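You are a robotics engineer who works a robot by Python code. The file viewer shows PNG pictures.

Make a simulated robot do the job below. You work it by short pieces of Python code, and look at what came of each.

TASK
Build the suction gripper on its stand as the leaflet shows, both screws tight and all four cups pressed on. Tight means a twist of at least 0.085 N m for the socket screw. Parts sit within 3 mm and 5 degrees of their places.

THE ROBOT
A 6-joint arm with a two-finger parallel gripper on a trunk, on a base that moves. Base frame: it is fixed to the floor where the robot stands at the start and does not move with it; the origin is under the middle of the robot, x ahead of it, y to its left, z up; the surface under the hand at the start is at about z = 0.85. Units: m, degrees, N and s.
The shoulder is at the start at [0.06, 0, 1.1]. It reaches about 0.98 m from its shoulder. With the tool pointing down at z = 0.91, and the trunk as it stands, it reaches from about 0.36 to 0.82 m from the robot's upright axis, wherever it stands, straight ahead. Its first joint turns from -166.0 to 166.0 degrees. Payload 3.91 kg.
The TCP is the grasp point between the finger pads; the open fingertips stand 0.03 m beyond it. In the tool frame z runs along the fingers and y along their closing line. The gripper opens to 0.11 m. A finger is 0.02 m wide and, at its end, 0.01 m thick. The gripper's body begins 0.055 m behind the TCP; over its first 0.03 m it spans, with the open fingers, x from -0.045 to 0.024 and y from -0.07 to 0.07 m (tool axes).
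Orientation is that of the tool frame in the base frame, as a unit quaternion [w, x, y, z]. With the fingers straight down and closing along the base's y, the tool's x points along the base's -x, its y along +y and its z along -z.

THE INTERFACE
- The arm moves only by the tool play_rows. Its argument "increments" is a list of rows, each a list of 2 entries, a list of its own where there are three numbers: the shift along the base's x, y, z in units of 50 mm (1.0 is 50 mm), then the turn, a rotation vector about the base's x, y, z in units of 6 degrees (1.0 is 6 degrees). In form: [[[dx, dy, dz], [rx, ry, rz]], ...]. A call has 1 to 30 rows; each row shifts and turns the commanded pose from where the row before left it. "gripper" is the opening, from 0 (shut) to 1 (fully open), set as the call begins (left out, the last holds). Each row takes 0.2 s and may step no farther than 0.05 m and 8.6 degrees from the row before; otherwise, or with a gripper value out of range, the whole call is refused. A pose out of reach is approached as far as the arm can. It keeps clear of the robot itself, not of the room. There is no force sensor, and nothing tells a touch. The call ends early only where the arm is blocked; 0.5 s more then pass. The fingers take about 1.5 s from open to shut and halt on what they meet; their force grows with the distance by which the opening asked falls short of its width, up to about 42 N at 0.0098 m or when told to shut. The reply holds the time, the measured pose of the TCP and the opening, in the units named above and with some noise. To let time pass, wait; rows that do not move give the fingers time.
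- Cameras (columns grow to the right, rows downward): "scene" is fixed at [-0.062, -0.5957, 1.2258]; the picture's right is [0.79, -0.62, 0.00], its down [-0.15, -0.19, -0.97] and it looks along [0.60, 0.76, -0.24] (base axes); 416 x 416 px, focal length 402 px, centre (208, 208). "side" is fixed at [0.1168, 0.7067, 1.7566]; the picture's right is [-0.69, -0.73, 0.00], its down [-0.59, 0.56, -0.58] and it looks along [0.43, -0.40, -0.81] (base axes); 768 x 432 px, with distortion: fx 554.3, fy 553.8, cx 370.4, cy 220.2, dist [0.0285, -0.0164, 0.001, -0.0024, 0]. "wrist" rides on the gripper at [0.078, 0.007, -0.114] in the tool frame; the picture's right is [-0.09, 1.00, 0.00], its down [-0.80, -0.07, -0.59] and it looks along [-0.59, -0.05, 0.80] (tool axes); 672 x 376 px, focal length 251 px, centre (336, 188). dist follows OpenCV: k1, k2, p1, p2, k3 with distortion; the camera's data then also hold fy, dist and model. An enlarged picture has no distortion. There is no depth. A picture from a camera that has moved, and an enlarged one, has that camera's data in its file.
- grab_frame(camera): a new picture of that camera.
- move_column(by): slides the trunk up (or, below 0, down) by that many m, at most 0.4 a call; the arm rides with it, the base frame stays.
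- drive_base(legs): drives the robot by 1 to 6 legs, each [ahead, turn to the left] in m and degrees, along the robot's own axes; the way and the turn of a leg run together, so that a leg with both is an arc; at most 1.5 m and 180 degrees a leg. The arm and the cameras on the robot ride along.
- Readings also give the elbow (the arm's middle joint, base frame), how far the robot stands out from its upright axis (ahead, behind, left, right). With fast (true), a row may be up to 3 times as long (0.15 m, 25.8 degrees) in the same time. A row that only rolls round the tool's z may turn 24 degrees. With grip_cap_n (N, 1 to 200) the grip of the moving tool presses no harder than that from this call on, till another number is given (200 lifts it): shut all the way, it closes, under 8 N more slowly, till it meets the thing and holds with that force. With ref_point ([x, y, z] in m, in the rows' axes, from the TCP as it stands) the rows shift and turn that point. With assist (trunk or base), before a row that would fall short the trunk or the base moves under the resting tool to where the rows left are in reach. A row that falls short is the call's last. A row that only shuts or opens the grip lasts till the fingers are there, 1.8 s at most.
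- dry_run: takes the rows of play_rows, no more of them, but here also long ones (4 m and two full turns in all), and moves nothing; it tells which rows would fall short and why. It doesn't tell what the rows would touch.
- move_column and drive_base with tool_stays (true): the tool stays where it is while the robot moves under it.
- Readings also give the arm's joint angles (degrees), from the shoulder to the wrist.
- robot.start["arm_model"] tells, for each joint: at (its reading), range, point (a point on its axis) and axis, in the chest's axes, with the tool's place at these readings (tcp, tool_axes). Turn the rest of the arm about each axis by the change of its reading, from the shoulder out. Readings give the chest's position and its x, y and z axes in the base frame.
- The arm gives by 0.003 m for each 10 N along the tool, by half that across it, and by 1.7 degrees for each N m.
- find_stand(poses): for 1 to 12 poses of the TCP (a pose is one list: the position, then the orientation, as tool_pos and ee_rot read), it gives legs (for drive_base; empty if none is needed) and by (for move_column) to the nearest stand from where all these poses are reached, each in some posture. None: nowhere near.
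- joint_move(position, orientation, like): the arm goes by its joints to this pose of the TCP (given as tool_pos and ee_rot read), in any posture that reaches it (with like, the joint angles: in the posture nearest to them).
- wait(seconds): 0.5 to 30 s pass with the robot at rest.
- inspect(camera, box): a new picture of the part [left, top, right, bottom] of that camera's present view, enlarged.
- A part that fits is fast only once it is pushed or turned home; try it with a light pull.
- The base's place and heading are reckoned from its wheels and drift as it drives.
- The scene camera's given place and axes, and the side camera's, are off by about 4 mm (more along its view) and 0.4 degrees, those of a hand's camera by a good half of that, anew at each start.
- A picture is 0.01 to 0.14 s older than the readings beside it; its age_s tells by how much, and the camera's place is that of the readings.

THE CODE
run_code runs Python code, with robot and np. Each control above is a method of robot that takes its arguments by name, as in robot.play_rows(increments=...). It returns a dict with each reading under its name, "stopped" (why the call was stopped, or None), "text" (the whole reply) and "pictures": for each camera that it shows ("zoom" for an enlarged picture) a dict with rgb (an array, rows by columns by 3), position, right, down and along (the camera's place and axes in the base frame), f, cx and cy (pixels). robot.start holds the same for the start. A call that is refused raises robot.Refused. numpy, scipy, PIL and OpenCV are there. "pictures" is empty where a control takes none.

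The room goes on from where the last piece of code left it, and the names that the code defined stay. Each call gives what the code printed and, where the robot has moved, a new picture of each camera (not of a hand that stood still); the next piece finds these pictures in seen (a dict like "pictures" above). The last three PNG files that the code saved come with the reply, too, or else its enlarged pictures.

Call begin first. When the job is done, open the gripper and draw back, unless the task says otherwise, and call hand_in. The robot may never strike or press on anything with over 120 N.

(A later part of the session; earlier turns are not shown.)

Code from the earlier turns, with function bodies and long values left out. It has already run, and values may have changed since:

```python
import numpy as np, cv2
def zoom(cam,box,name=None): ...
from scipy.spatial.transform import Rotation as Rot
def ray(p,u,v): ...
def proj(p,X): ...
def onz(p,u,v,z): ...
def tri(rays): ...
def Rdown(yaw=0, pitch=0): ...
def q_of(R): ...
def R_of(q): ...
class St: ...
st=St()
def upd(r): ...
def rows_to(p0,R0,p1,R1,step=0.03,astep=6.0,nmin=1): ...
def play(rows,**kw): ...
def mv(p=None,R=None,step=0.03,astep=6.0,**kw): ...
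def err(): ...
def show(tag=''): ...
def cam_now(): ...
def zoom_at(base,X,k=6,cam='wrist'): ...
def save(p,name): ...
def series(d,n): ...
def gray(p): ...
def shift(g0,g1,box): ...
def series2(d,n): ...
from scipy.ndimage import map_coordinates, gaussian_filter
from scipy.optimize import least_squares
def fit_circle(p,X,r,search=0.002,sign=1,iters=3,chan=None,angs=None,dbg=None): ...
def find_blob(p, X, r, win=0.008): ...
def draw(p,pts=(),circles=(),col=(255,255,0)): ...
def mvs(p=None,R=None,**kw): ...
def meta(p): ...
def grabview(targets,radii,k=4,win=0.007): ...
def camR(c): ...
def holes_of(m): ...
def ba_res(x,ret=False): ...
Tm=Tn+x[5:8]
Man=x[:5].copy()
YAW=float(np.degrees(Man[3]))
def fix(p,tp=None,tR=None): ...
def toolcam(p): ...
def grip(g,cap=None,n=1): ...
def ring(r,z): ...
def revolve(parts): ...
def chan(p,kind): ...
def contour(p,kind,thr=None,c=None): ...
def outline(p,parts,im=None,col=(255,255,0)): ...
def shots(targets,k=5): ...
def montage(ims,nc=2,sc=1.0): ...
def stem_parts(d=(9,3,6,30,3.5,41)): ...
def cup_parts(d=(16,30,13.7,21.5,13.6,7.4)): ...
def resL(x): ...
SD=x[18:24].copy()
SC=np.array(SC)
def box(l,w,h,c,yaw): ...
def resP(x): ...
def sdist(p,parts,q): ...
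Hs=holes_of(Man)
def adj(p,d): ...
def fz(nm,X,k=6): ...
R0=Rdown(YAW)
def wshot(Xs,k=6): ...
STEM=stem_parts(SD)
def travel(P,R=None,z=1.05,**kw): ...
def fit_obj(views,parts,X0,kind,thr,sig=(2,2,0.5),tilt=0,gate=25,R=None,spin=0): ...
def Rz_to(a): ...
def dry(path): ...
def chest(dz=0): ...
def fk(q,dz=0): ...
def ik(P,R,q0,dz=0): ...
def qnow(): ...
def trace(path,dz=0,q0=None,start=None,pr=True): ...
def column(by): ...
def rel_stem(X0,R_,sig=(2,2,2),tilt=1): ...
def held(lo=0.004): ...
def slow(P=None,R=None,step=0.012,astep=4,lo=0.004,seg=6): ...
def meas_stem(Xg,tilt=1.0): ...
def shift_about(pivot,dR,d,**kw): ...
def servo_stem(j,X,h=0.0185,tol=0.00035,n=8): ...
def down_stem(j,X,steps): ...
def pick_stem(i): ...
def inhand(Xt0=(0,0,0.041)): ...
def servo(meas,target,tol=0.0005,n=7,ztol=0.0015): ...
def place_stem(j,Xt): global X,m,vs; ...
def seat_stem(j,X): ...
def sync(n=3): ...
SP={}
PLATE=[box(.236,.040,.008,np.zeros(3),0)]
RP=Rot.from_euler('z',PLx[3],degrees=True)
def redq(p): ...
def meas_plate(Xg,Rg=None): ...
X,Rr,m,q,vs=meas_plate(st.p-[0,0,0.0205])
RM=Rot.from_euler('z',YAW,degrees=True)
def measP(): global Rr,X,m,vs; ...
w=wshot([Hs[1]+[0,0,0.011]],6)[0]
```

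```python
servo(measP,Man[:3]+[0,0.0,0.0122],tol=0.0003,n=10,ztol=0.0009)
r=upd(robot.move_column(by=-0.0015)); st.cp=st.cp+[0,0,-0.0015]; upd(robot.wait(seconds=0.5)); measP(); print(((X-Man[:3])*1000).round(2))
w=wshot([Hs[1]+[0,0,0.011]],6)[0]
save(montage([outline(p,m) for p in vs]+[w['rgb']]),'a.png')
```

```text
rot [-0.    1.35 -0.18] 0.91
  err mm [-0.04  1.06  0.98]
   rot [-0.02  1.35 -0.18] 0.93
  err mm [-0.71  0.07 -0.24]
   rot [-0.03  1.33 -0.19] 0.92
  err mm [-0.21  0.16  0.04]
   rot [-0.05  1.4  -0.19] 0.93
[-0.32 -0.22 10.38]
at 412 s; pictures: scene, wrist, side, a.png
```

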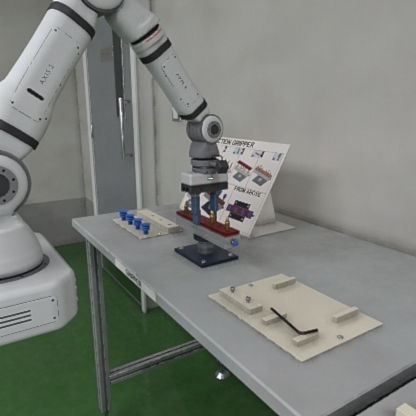

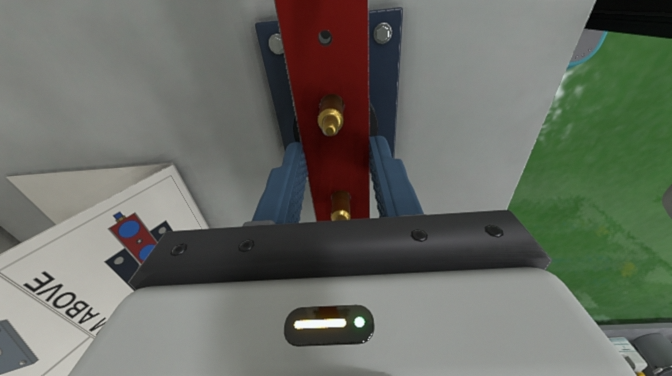

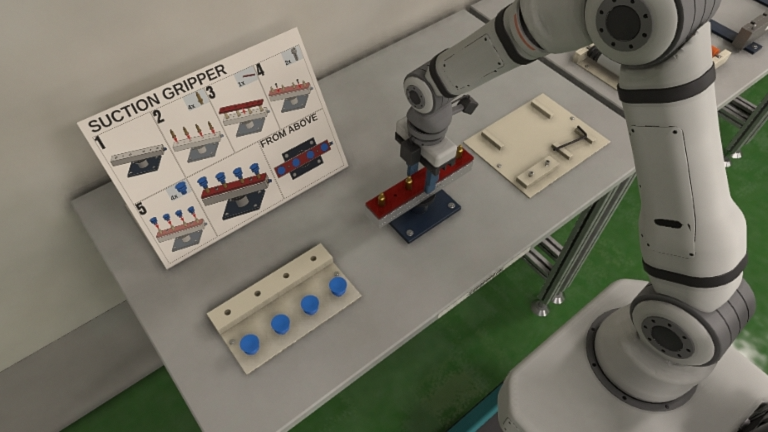

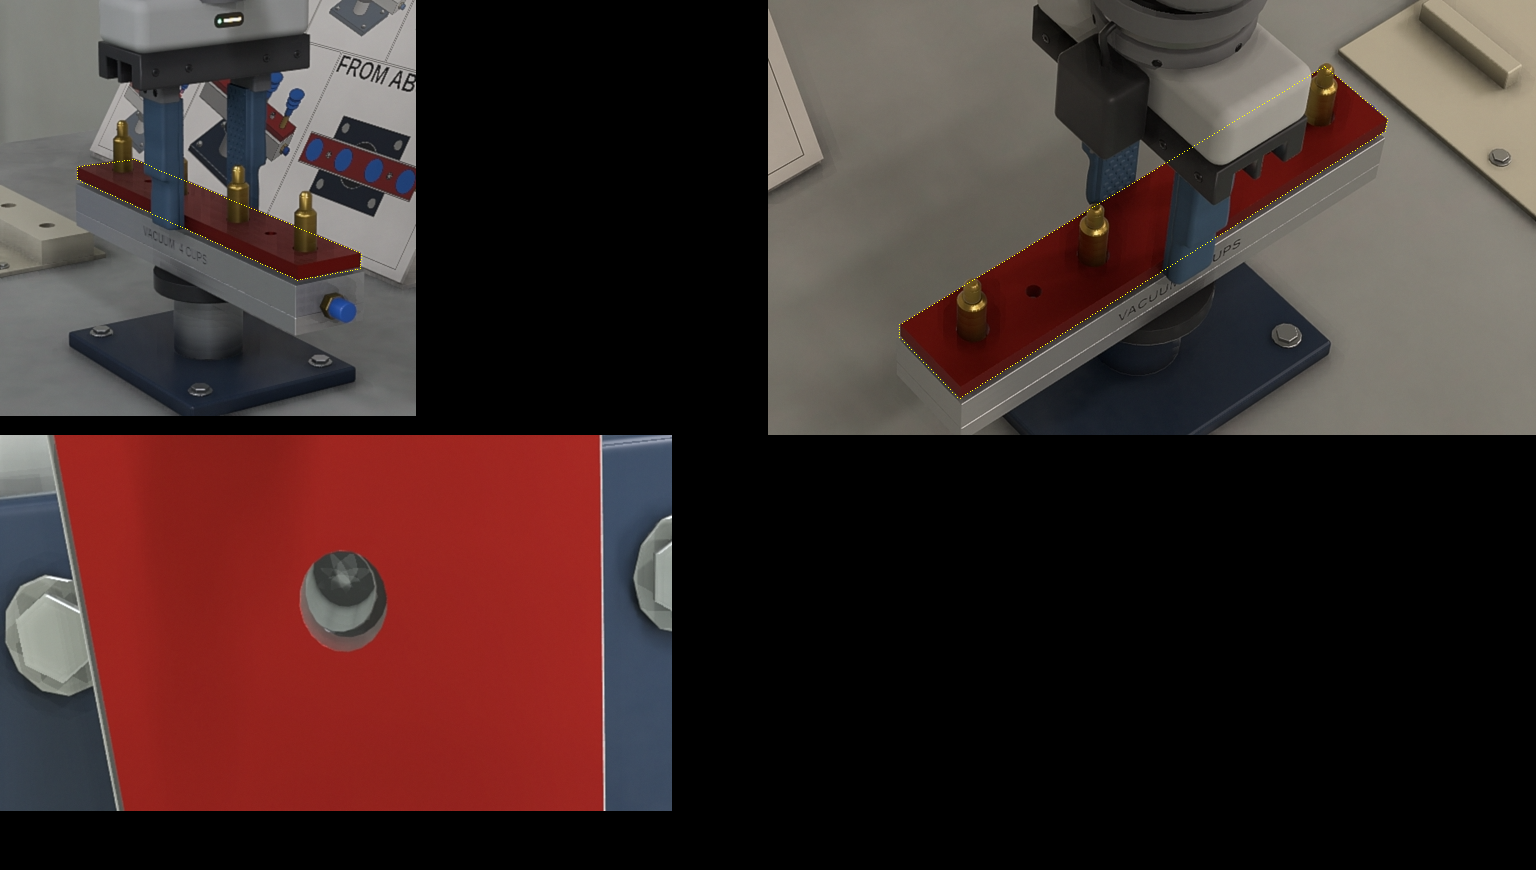

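```python
grip(0.06,n=2); upd(robot.wait(seconds=0.5))
mv(st.cp+[0,0,0.07],step=0.012)
mv([Hs[1][0]+0.078,Hs[1][1]-0.015,1.02],R0,astep=8); sync(2)
X,Rr,m,q,vs=meas_plate(Man[:3]+[0,0,0.011]); print(((X-Man[:3])*1000).round(2),(Rr*RM.inv()).as_rotvec(degrees=True).round(2),q)
ims=[]
for j in (1,4):
    P=Hs[j]-R0.apply([Tm[0],Tm[1],0]); P[2]=1.012
    mv(P); upd(robot.wait(seconds=0.5))
    w=wshot([Hs[j]+[0,0,0.008]],6)[0]; im=draw(w,circles=[(Hs[j],0.003),(Hs[j]+[0,0,0.011],0.0033)])
    u,v=proj(w,Hs[j]).astype(int); 
    ims+=[cv2.resize(a_[max(v-70,0):v+70,u-70:u+70],None,fx=3,fy=3,interpolation=cv2.INTER_CUBIC) for a_ in (w['rgb'],im)]
save(montage(ims,2),'a.png')
save(montage([fz('scene',Hs[0],10)['rgb'],fz('scene',Hs[4],10)['rgb']]),'b.png')
```

```text
sync [-0.4  2.8  0.7] [ 0.26  0.08 -0.14]
[-0.23 -0.23 10.5 ] [-0.06  1.35 -0.17] 0.94
at 422 s; pictures: scene, wrist, side, a.png, b.png
```

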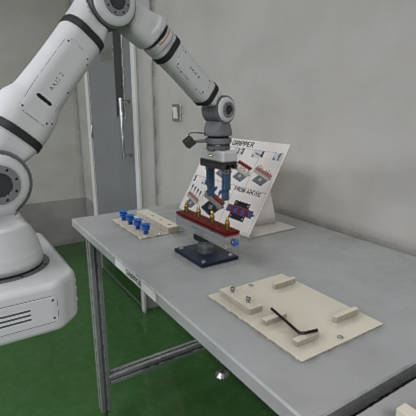

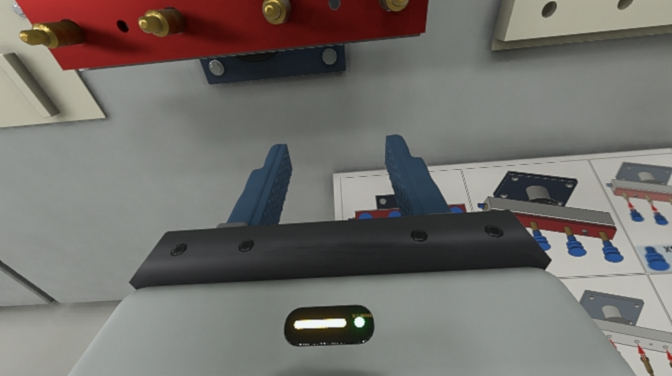

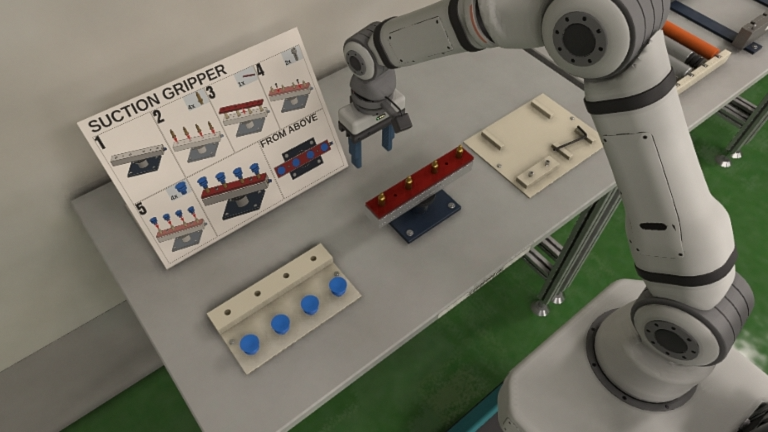

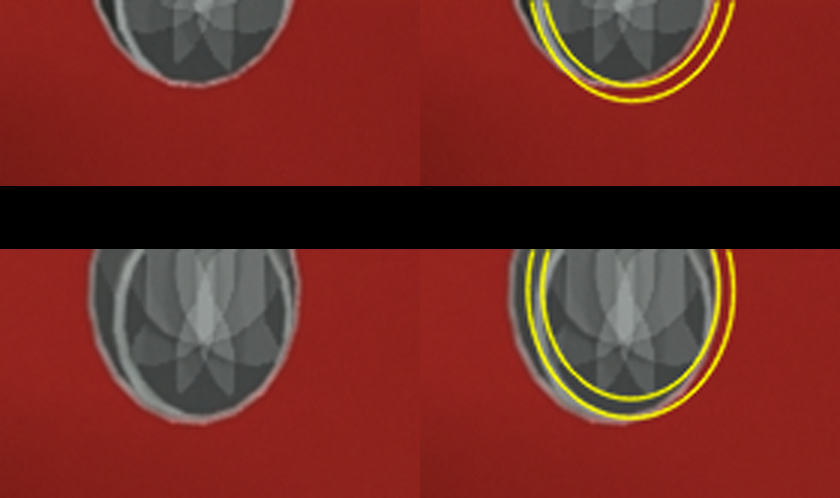

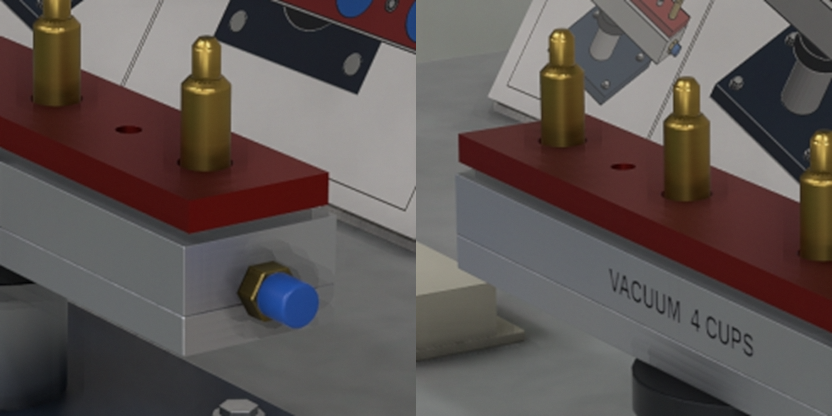

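```python
def head_top(p,X,r=0.005,win=0.003):
    """centre of a screw head's top from the dark socket and the rim"""
    X0,sc=find_blob(p,X,0.0030,win)
    X1,r1,res=fit_circle(p,X0,0.0032,0.0009)
    return X1,r1,res
k=0
travel(SC[k]+[0,0,0.045],R0,z=1.03,gripper=0.024/0.11); sync(2)
mv(SC[k]+[0,0,0.0235],R0,step=0.005); upd(robot.wait(seconds=0.5)); show()
w=wshot([SC[k]],6)[0]
X1,r1,res=head_top(w,SC[k]); print(w['tR'].inv().apply(X1-w['tp'])*1000,r1,res)
save(montage([draw(w,circles=[(X1,0.005),(X1,r1),(X1-[0,0,0.008],0.005)]),w['rgb'],fz('scene',SC[k],12)['rgb']]),'a.png')
```

```text
sync [ 0.6 -0.4 -0.5] [-0.33 -0.16 -0.09]
 p [ 0.4293 -0.0548  0.9002] err mm [-0.2   0.13  1.1 ] deg [ 0.01  0.23 -0.19] gap 0.0242 t 430.6
[ 0.2841 -0.2338 24.0129] 0.0034080600112113128 0.1751010610870679
at 431 s; pictures: scene, wrist, side, a.png
```

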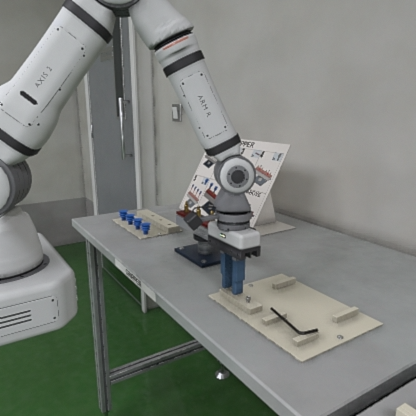

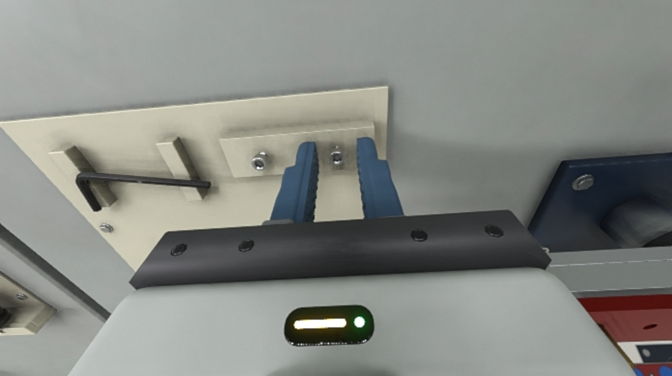

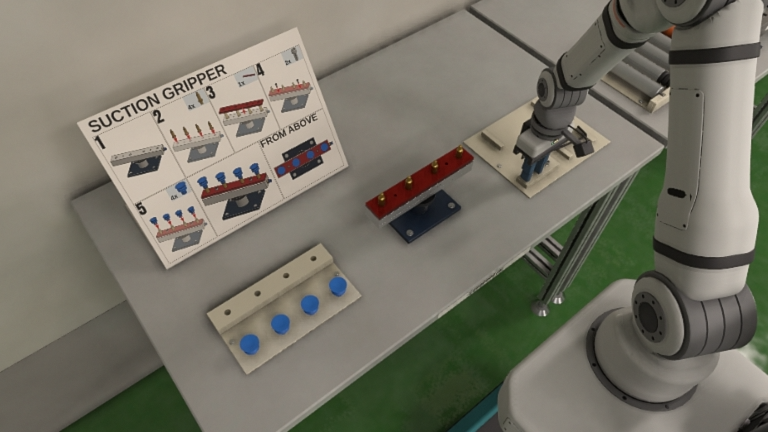

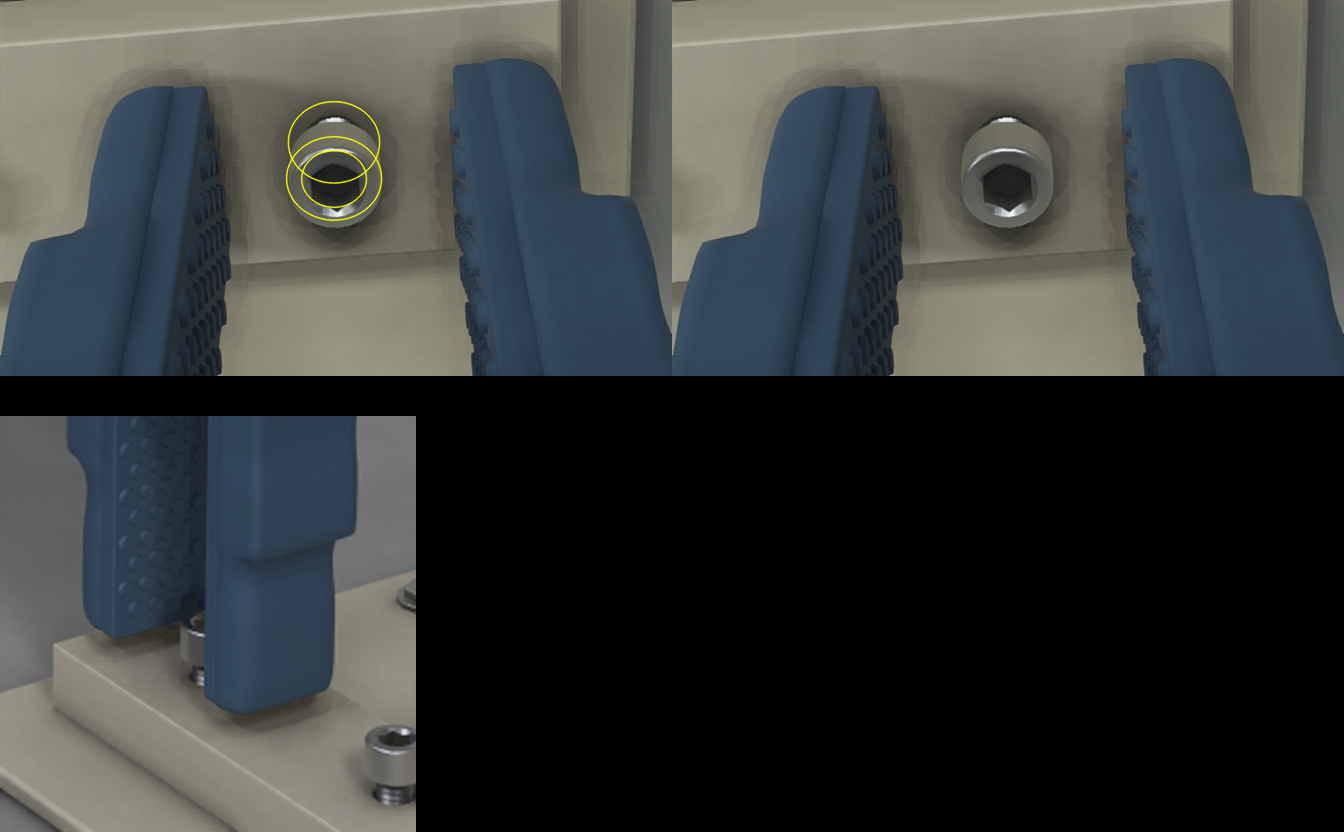

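```python
mv(st.cp+[0.0008,-0.0002,-0.0015])
w0=wshot([SC[k]],6)[0]
grip(0,cap=30,n=2); upd(robot.wait(seconds=0.7)); held(); show('closed')
mv(st.cp+[0,0,0.008],step=0.002); mv(st.cp+[0,0,0.022],step=0.004); upd(robot.wait(seconds=0.5)); held(); show()
w=wshot([st.p-[0,0,0.024]],6)[0]
zc=fz('scene',st.p-[0,0,0.035],14); zs=fz('side',st.p-[0,0,0.035],14)
save(montage([w0['rgb'],w['rgb'],zc['rgb'],zs['rgb']]),'a.png')
```

```text
closed p [ 0.4291 -0.0549  0.8965] err mm [-1.2   0.23 -1.1 ] deg [ 0.01  0.23 -0.19] gap 0.0085 t 433.0
 p [ 0.4302 -0.0555  0.9288] err mm [-0.1  -0.37  1.2 ] deg [-0.1   0.24 -0.19] gap 0.0085 t 436.1
at 436 s; pictures: scene, wrist, side, a.png
```

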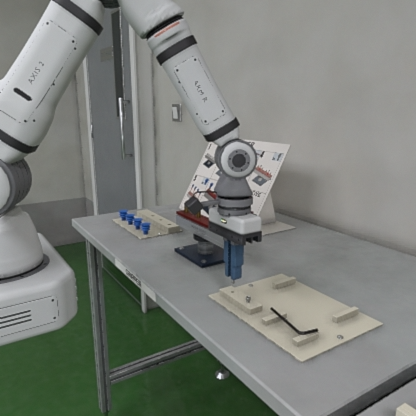

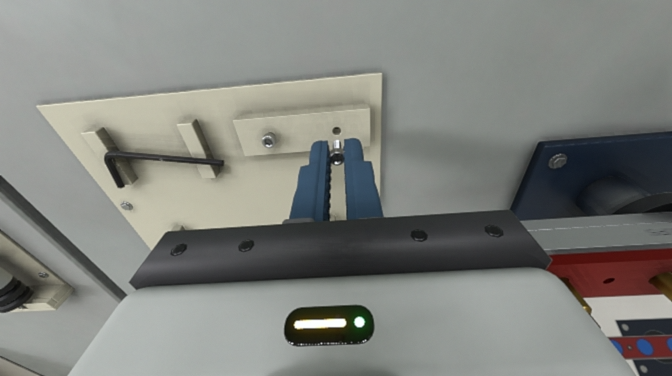

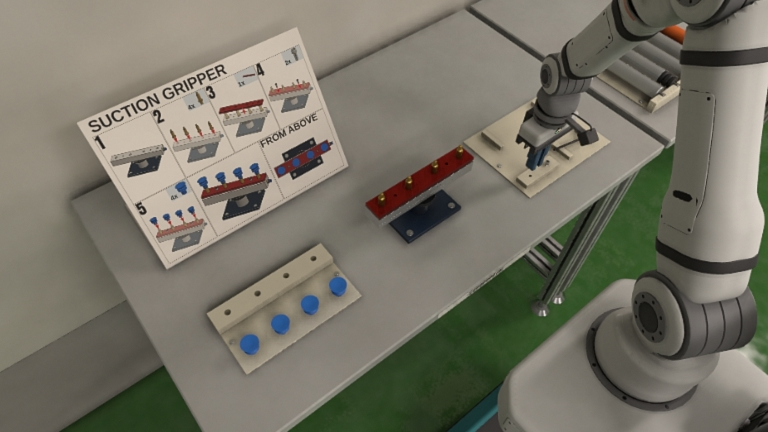

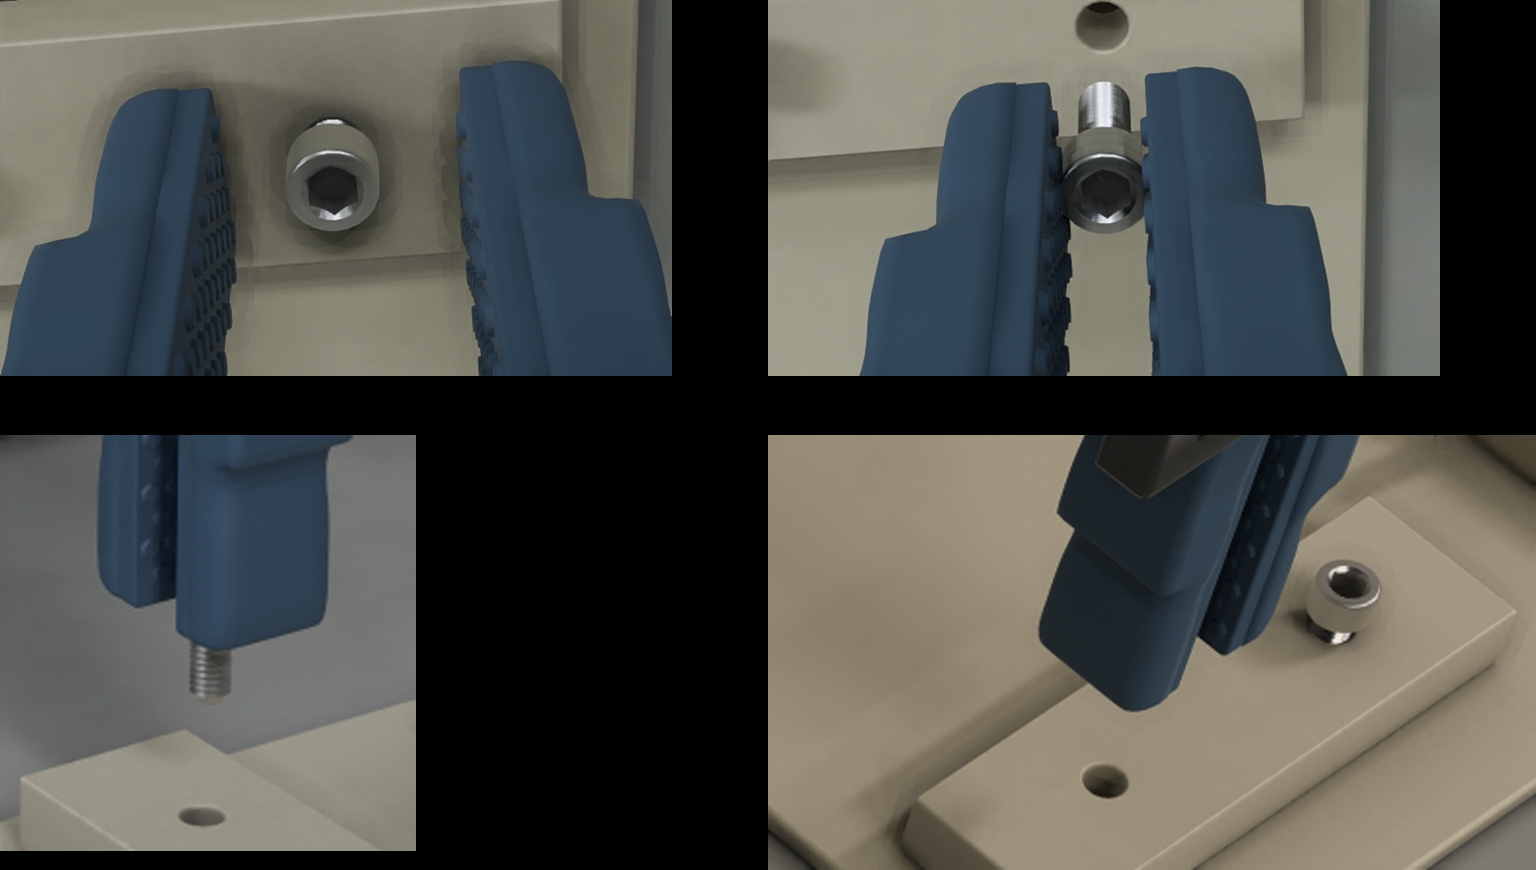

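```python
wt=toolcam(w)
o,d=ray(wt,338,192)
for z in (0.021,0.022,0.023): 
    Ht=o+d*(z-o[2])/d[2]; print(z,Ht*1000,'tip near edge px',[proj(wt,Ht+[0.0028,0,L]).round(0) for L in (0.0205,0.0215,0.0225)])
tipw,e=tri([ray(zc,210,262),ray(w,336,104)]); print('tip',w['tR'].inv().apply(tipw-w['tp'])*1000,e)
STOP=revolve([[(SD[2]/1000,0.0115),(SD[2]/1000,SD[3]/1000-0.0015),(SD[2]/1000-0.0015,SD[3]/1000)]])+[STEM[2]]
for j in (0,2,3,5):
    vs=[fz('scene',Hs[j]+[0,0,0.025],12),fz('side',Hs[j]+[0,0,0.025],12)]
    def brass2(p):
        a=p['rgb'].astype(np.float32)+4
        return contour(p,None,0.16,c=(a[...,1]-a[...,2])/(a[...,1]+a[...,2]))
    X,Rr,m,q=fit_obj(vs,STOP,SP[j],brass2,0,sig=(1,1,0.3),tilt=0.01,gate=6); print(j,((X-Hs[j])*1000).round(2),q); SP[j]=X
save(montage([outline(p,m) for p in vs]),'b.png')
j=4; HT=Hs[j]+[-0.0001,-0.0002,0.011]
slow([st.cp[0],st.cp[1],1.035]); slow([HT[0],HT[1],1.035]); slow(HT+[0,0,0.0435+0.012]); upd(robot.wait(seconds=0.5)); show()
w=wshot([HT],6)[0]
save(montage([draw(w,circles=[(HT,0.0033)]),fz('scene',HT+[0,0,0.01],14)['rgb'],fz('side',HT+[0,0,0.01],14)['rgb']]),'a.png')
```

```text
0.021 [ 0.8059  0.2073 21.    ] tip near edge px [array([335.,  79.]), array([335.,  75.]), array([335.,  71.])]
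0.022 [ 0.2302  0.1625 22.    ] tip near edge px [array([335.,  80.]), array([335.,  76.]), array([335.,  72.])]
0.023 [-0.3454  0.1177 23.    ] tip near edge px [array([335.,  80.]), array([335.,  76.]), array([335.,  73.])]
tip [-0.3721 -0.0294 43.24  ] [np.float64(0.02), np.float64(0.02)]
0 [-0.11 -0.    0.37] 0.28
2 [0.1  0.14 0.36] 0.37
3 [0.19 0.86 0.36] 0.38
5 [-0.1   0.37  0.5 ] 0.42
 p [0.5468 0.2341 1.0018] err mm [0.94 1.13 0.  ] deg [-0.1   0.24 -0.19] gap 0.0085 t 446.5
at 447 s; pictures: scene, wrist, side, b.png, a.png
```

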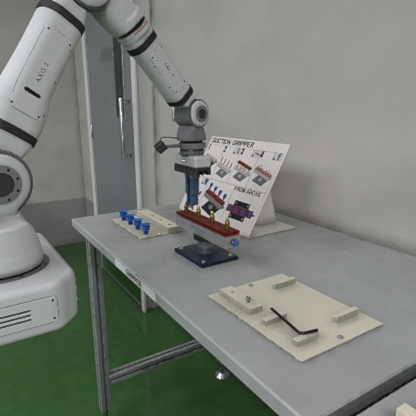

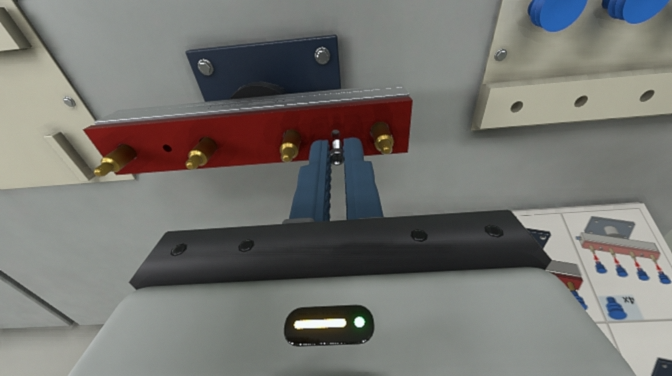

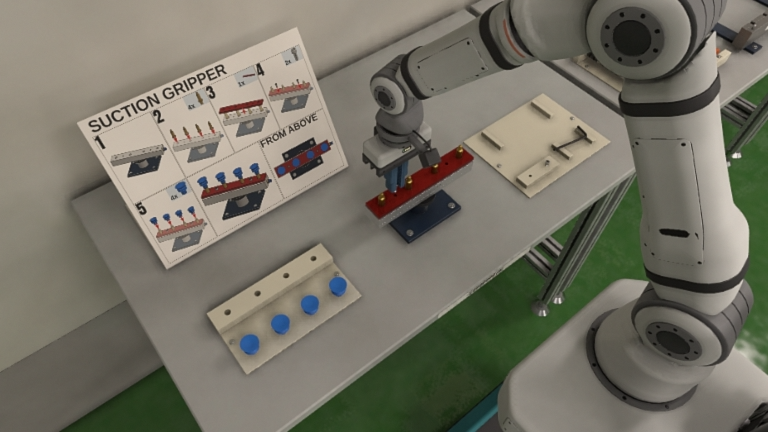

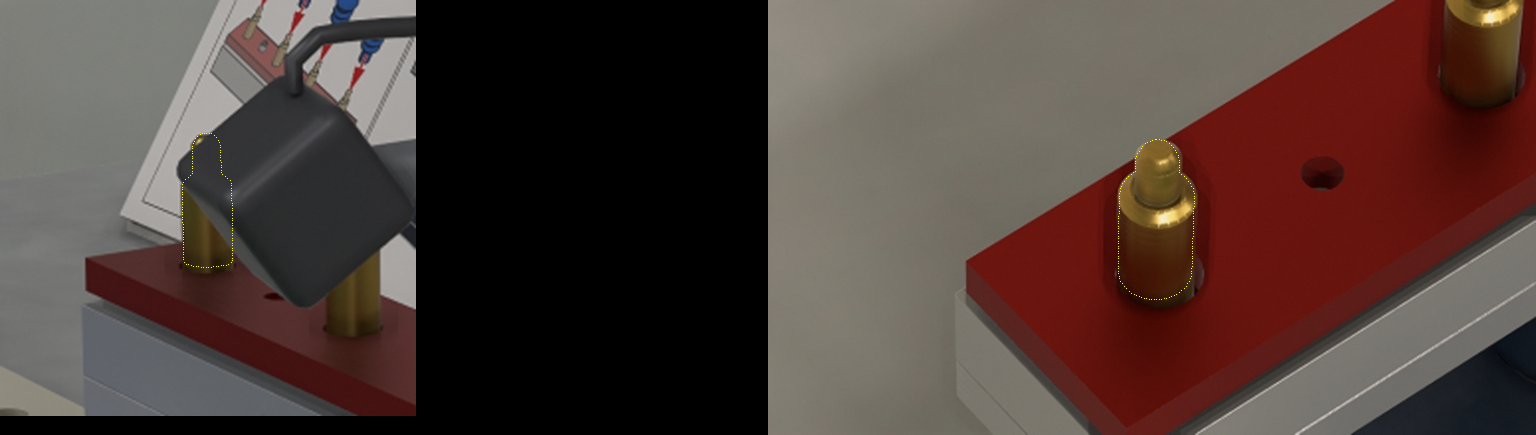

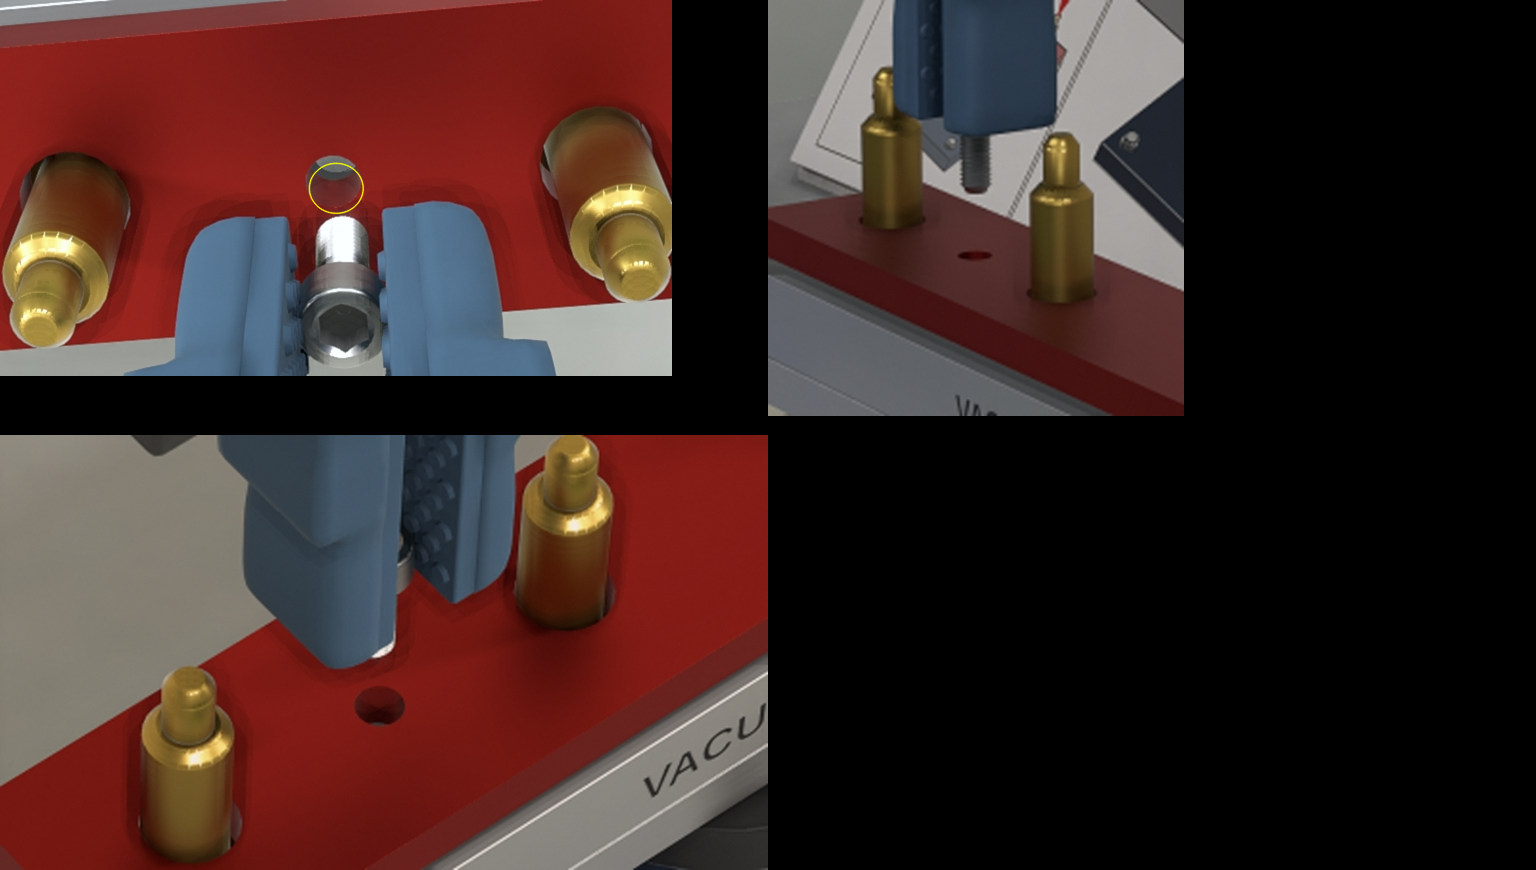

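```python
zc=fz('scene',HT+[0,0,0.01],14); zs=fz('side',HT+[0,0,0.01],14)
Hh,e=tri([ray(zc,206.5,255.5),ray(zs,380,271)]); print('hole',(Hh-Hs[4])*1000,e)
TIPT=np.array([-0.0002,0.00005,0.0432])
def f(d):
    d=d/1000; ww=dict(w); ww['position']=w['position']+d
    return np.r_[proj(ww,Hh)-[332,181],(proj(zc,w['tp']+d+w['tR'].apply(TIPT))-[208,189])*1.5]
s=least_squares(f,np.zeros(3)); print(s.x,s.fun); tip0=w['tp']+s.x/1000+w['tR'].apply(TIPT); print('tip-hole',(tip0-Hh)*1000)
def bluech(p):
    c,_=chan(p,'blue'); return np.clip((gaussian_filter(c,1.0)-0.08)/0.17,0,1).astype(np.float32)
class Track:
    """follows the fingers in the two fixed cameras; P is a point that rides with them"""
    def __init__(s_,P,F):
        s_.P=np.array(P); s_.F=np.array(F); s_.cp=st.p.copy(); s_.v=[fz('scene',F,12),fz('side',F,12)]
    def __call__(s_):
        d0=st.p-s_.cp; rays=[]; sc=[]
        for nm,v in zip(('scene','side'),s_.v):
            p=fz(nm,s_.F+d0,12); uv=proj(v,s_.F); u,v_=uv.round().astype(int); hw=(85,55) if nm=='scene' else (135,80)
            sh,mx=shift(bluech(v),bluech(p),(u-hw[0],v_-hw[1],u+hw[0],v_+hw[1])); rays.append(ray(p,*(uv+sh))); sc.append(round(float(mx),2))
        F,e=tri(rays)
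        if min(sc)<0.85 or max(e)>0.25: print('   track',sc,e)
        return s_.P+F-s_.F
trk=Track(tip0,tip0+[0,0,0.017])
print((trk()-Hh)*1000)
mv(st.cp+(Hh+[0,0,0.003]-tip0),step=0.003)
P=servo(trk,Hh+[0,0,0.002],tol=0.0003,n=10,ztol=0.001)
w=wshot([HT],6)[0]
save(montage([w['rgb'],fz('scene',HT+[0,0,0.005],16)['rgb']]),'a.png')
```

```text
hole [-0.779  -0.1529 11.0789] [np.float64(0.1), np.float64(0.1)]
[ 0.3996  0.3807 -0.0241] [-0.1339  0.42    0.4269 -0.1979]
tip-hole [ 1.3463  1.0547 12.8223]
[ 1.317   1.0428 12.7486]
  err mm [ 0.46 -0.55  0.38]
  err mm [-0.55  0.38 -0.11]
   track [0.96, 1.0] [np.float64(11.75), np.float64(11.75)]
  err mm [-22.34 -13.65  -1.35]
  err mm [7.52 5.17 0.56]
  err mm [4.95 3.43 0.4 ]
   track [0.92, 1.0] [np.float64(11.43), np.float64(11.43)]
  err mm [-14.94  -7.6   -2.18]
   track [0.99, 1.0] [np.float64(7.71), np.float64(7.71)]
  err mm [ -4.63 -17.4  -26.08]
   track [0.97, 1.0] [np.float64(11.19), np.float64(11.19)]
  err mm [-11.41  -3.96   2.  ]
  err mm [8.28 7.24 3.9 ]
  err mm [7.76 6.44 3.54]
at 459 s; pictures: scene, wrist, side, a.png
```

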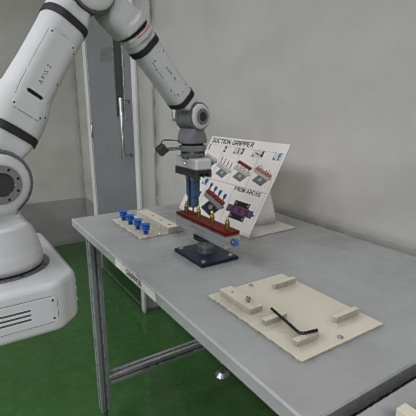

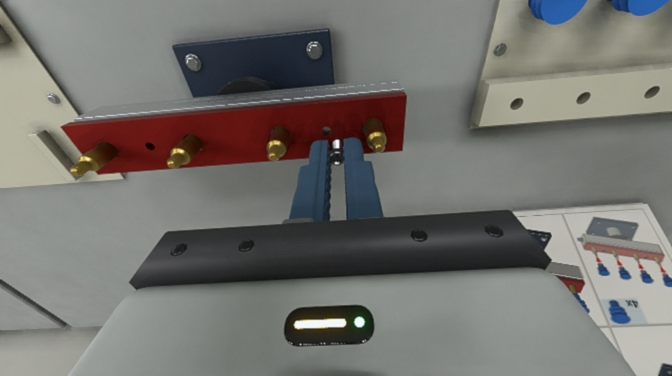

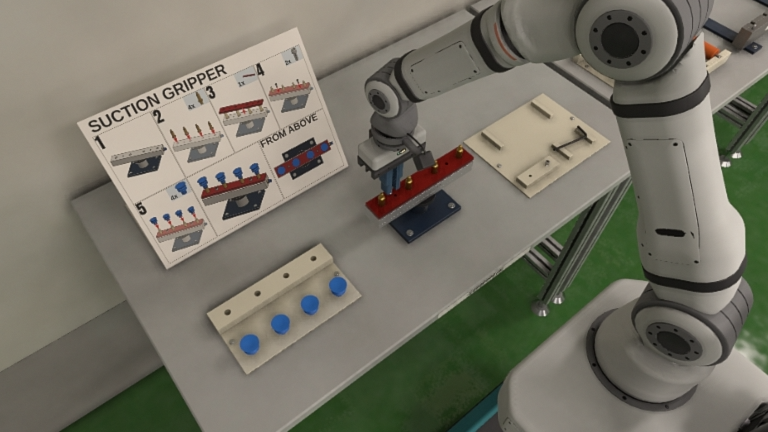

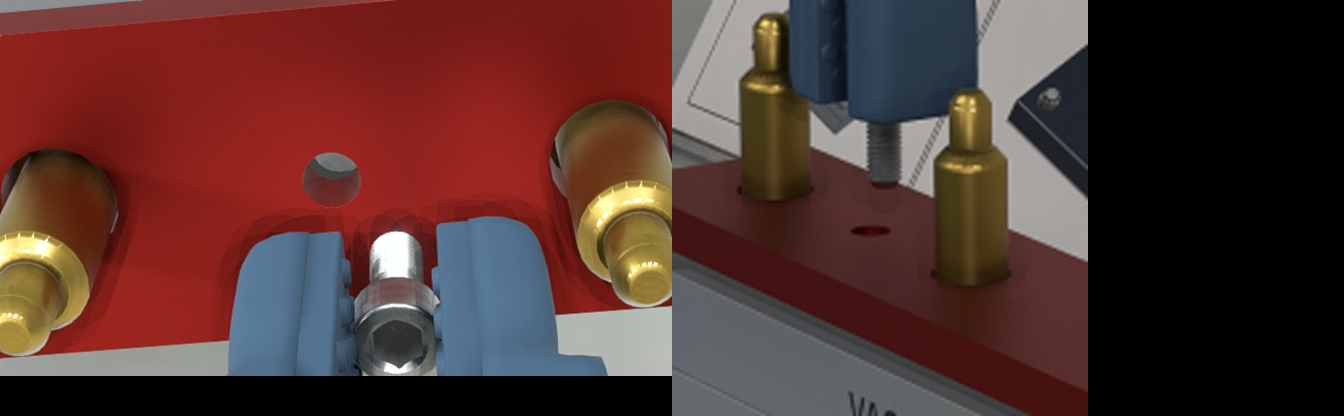

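```python
def shift2(g0,g1,box,pred,rad):
    l,t,r_,b=box; T=g0[t:b,l:r_]; ox,oy=int(round(l+pred[0]-rad)),int(round(t+pred[1]-rad))
    m=cv2.matchTemplate(g1[oy:oy+(b-t)+2*rad,ox:ox+(r_-l)+2*rad],T,cv2.TM_CCOEFF_NORMED)
    _,mx,_,(x,y)=cv2.minMaxLoc(m)
    def sub(a,b,c): return 0.5*(a-c)/(a-2*b+c)
    dx=sub(m[y,x-1],m[y,x],m[y,x+1]) if 0<x<m.shape[1]-1 else 0
    dy=sub(m[y-1,x],m[y,x],m[y+1,x]) if 0<y<m.shape[0]-1 else 0
    return np.array([x+dx+ox-l,y+dy+oy-t]),mx
def track_call(s_):
    d0=st.p-s_.cp; rays=[]; sc=[]
    for nm,v in zip(('scene','side'),s_.v):
        p=fz(nm,s_.F+d0,12); uv=proj(v,s_.F); u,v_=uv.round().astype(int); hw=(85,55) if nm=='scene' else (135,80)
        sh,mx=shift2(bluech(v),bluech(p),(u-hw[0],v_-hw[1],u+hw[0],v_+hw[1]),proj(p,s_.F+d0)-uv,16 if nm=='scene' else 24); rays.append(ray(p,*(uv+sh))); sc.append(round(float(mx),2))
    F,e=tri(rays)
    if min(sc)<0.85 or max(e)>0.25: print('   track',sc,e)
    if max(e)>0.6 or np.linalg.norm(F-s_.F-d0)>0.004: raise RuntimeError('tracking doubtful')
    return s_.P+F-s_.F
Track.__call__=track_call
def servo(meas,target,tol=0.0005,n=7,ztol=0.0015,lo=0.002,maxstep=0.006):
    offs=[]
    for k in range(n):
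        upd(robot.wait(seconds=0.5)); held(lo)
        P=meas(); e=P-target; print('  err mm',(e*1000).round(2))
        offs.append(P-st.cp); st.off=np.mean(offs,0)
        if np.linalg.norm(e[:2])<tol and abs(e[2])<ztol and (k>0 or np.linalg.norm(e[:2])<0.7*tol): return P
        if k<n-1:
            goal=target-st.off
            if np.linalg.norm(goal-st.cp)>maxstep: raise RuntimeError('servo step too long')
            if np.linalg.norm(goal-st.cp)<0.0008: mv(goal+[0,0,0.0015])
            mv(goal,step=0.003)
    print('  not within tolerance'); return P
P=trk(); print((P-Hh)*1000)
mv(st.cp+(Hh+[0,0,0.004]-P),step=0.003)
# aim between the plate's hole and the tapped hole below it
aim=Hh+[0.0003,0.0001,0]
P=servo(trk,aim+[0,0,0.002],tol=0.0003,n=10,ztol=0.001)
w=wshot([HT],6)[0]
save(montage([w['rgb'],fz('scene',HT+[0,0,0.005],16)['rgb']]),'a.png')
```

```text
[7.7552 6.4384 5.5383]
  err mm [-0.75 -0.27  2.39]
  err mm [0.02 0.56 0.14]
  err mm [ 0.88 -0.36  0.12]
  err mm [ 0.57 -1.07 -0.09]
  err mm [ 0.1  -0.4   0.11]
   track [0.94, 0.99] [np.float64(0.26), np.float64(0.26)]
  err mm [ 0.29 -0.25 -0.4 ]
  err mm [0.08 0.3  0.12]
  err mm [-0.24 -0.47 -0.36]
  err mm [-0.53  0.25  0.14]
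  err mm [ 0.12  0.32 -0.26]
  not within tolerance
at 473 s; pictures: scene, wrist, side, a.png
```

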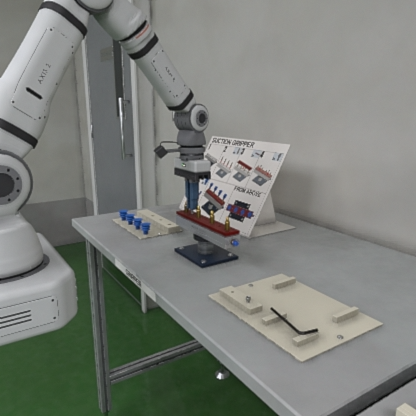

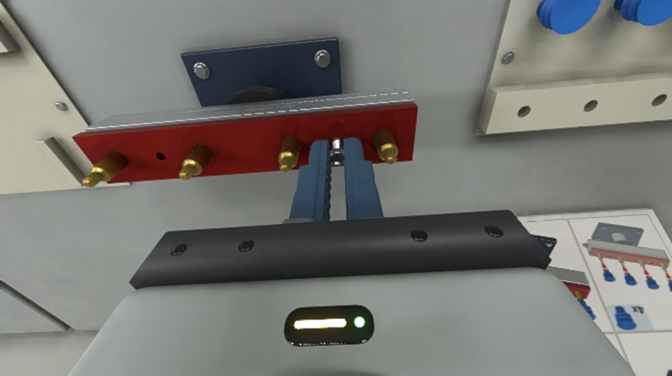

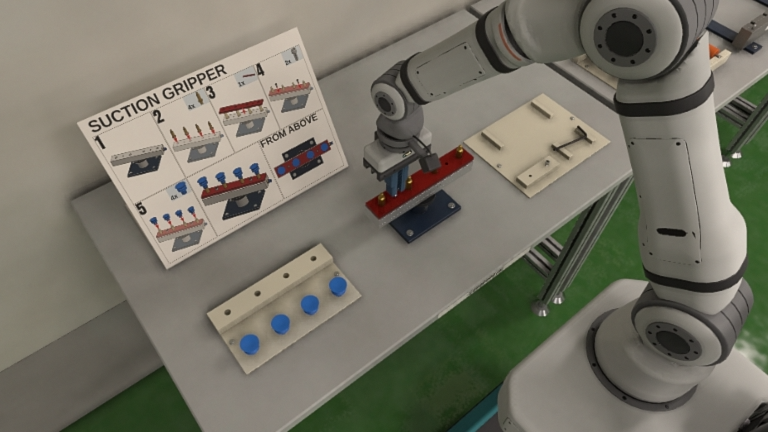

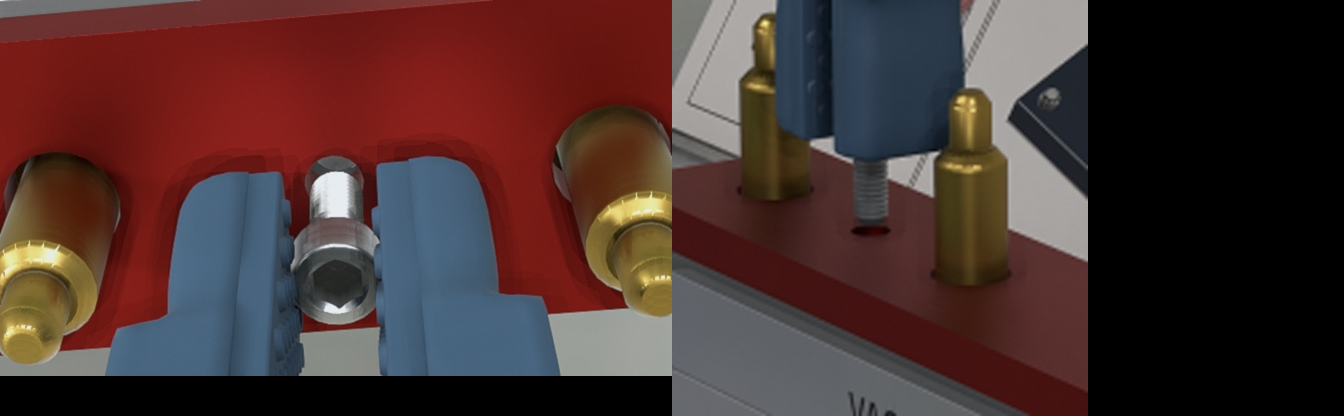

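```python
def col(dz):
    upd(robot.move_column(by=dz)); st.cp=st.cp+[0,0,dz]; upd(robot.wait(seconds=0.5))
def rep(tag=''):
    P=trk(); print(tag,'tip-tapped hole',((P-Hs[j])*1000).round(2),'true-aim',((P-st.cp-st.off)*1000).round(2),'gap',st.gap); return P
col(-0.004); P=rep()
if P[2]<Hh[2]-0.0012:
    for dz in (3,3,2,1.5,1.5):
        mv(st.cp+[0,0,-dz/1000],step=0.001); upd(robot.wait(seconds=0.5)); P=rep(dz)
        if (P-st.cp-st.off)[2]>0.0012: break
w=wshot([HT],6)[0]
save(montage([w['rgb'],fz('scene',HT+[0,0,0.005],16)['rgb']]),'a.png')
```

```text
tip-tapped hole [-0.16  0.36  9.04] true-aim [ 0.31  0.38 -0.02] gap 0.0085
3 tip-tapped hole [0.11 0.47 6.14] true-aim [0.57 0.49 0.09] gap 0.0085
   track [0.88, 0.98] [np.float64(0.43), np.float64(0.43)]
3 tip-tapped hole [-0.72  0.15  2.82] true-aim [-0.26  0.17 -0.23] gap 0.0085
   track [0.84, 0.97] [np.float64(0.22), np.float64(0.22)]
2 tip-tapped hole [0.1  0.3  0.61] true-aim [ 0.57  0.33 -0.44] gap 0.0085
   track [0.84, 0.97] [np.float64(0.23), np.float64(0.23)]
1.5 tip-tapped hole [0.05 0.31 0.6 ] true-aim [0.52 0.33 1.05] gap 0.0085
   track [0.84, 0.97] [np.float64(0.25), np.float64(0.25)]
1.5 tip-tapped hole [0.02 0.3  0.57] true-aim [0.49 0.32 2.52] gap 0.0085
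at 480 s; pictures: scene, wrist, side, a.png
```

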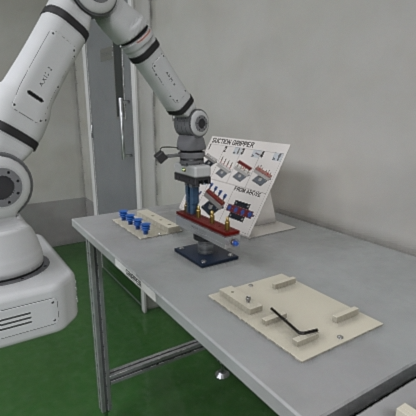

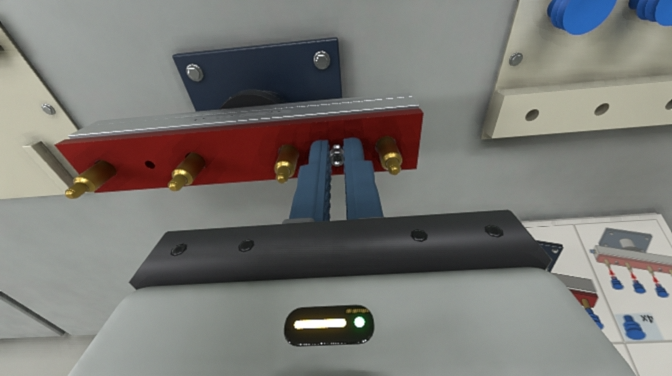

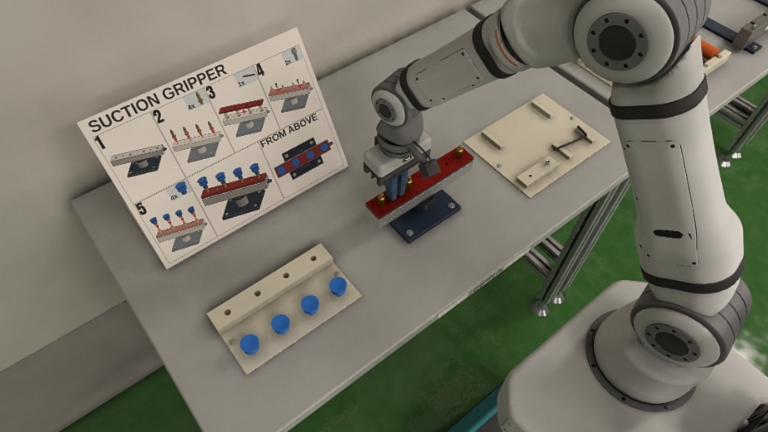

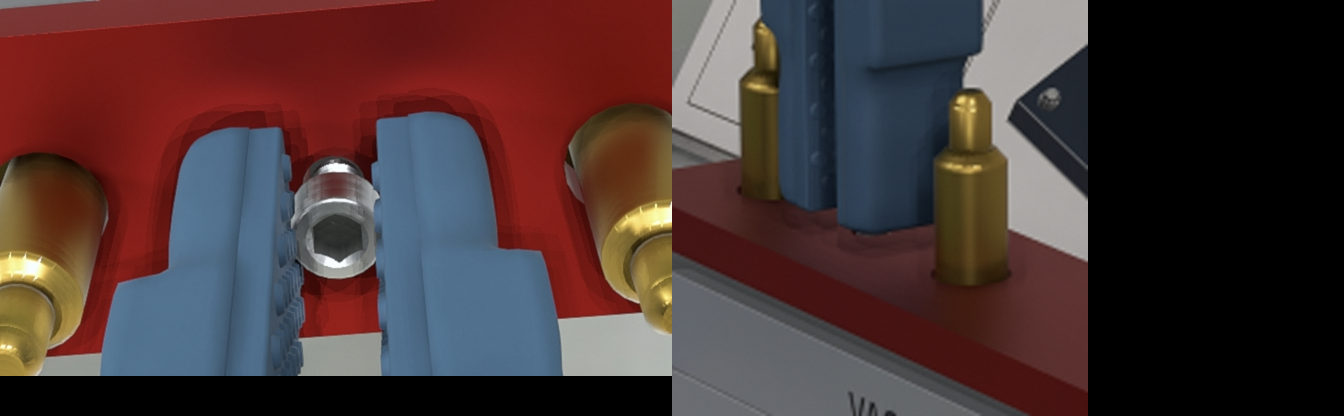

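```python
def turn(deg,dz=0,astep=8.0):
    return mv(st.cp+[0,0,dz],Rot.from_euler('z',deg,degrees=True)*st.cR,astep=astep) if abs(deg)<=170 else (turn(deg/2,dz/2,astep),turn(deg/2,dz/2,astep))
mv(st.cp+[0.0003,0.0001,0.001])
ims=[]
def snap():
    upd(robot.wait(seconds=0.5)); w=wshot([st.p-[0,0,0.026]],6)[0]; zc=fz('scene',HT+[0,0,0.005],16); ims.append(np.hstack([w['rgb'][:,150:520],zc['rgb'][20:396]])); show(); print(st.r['joint angles'])
turn(-80,-0.0002); snap()
turn(-78,-0.0002); snap()
mv(st.cp+[0,0,0.0035],step=0.001); snap()
save(montage(ims,2),'a.png')
```

```text
p [0.5459 0.2325 0.9789] err mm [0.49 0.06 1.77] deg [0.08 0.08 0.  ] gap 0.0085 t 483.6
[-11.9, 26.3, 0.0, 112.6, -0.1, 41.1, 92.6]
 p [0.5459 0.2322 0.9787] err mm [ 0.49 -0.24  1.77] deg [ 0.27 -0.31  0.1 ] gap 0.0085 t 486.4
[-11.7, 26.1, 0.0, 112.9, 0.2, 40.7, 170.3]
 p [0.5459 0.2323 0.9787] err mm [ 0.49 -0.14 -1.73] deg [ 0.16 -0.32  0.1 ] gap 0.0085 t 487.7
[-11.8, 26.1, 0.0, 112.9, 0.2, 40.7, 170.3]
at 488 s; pictures: scene, wrist, side, a.png
```

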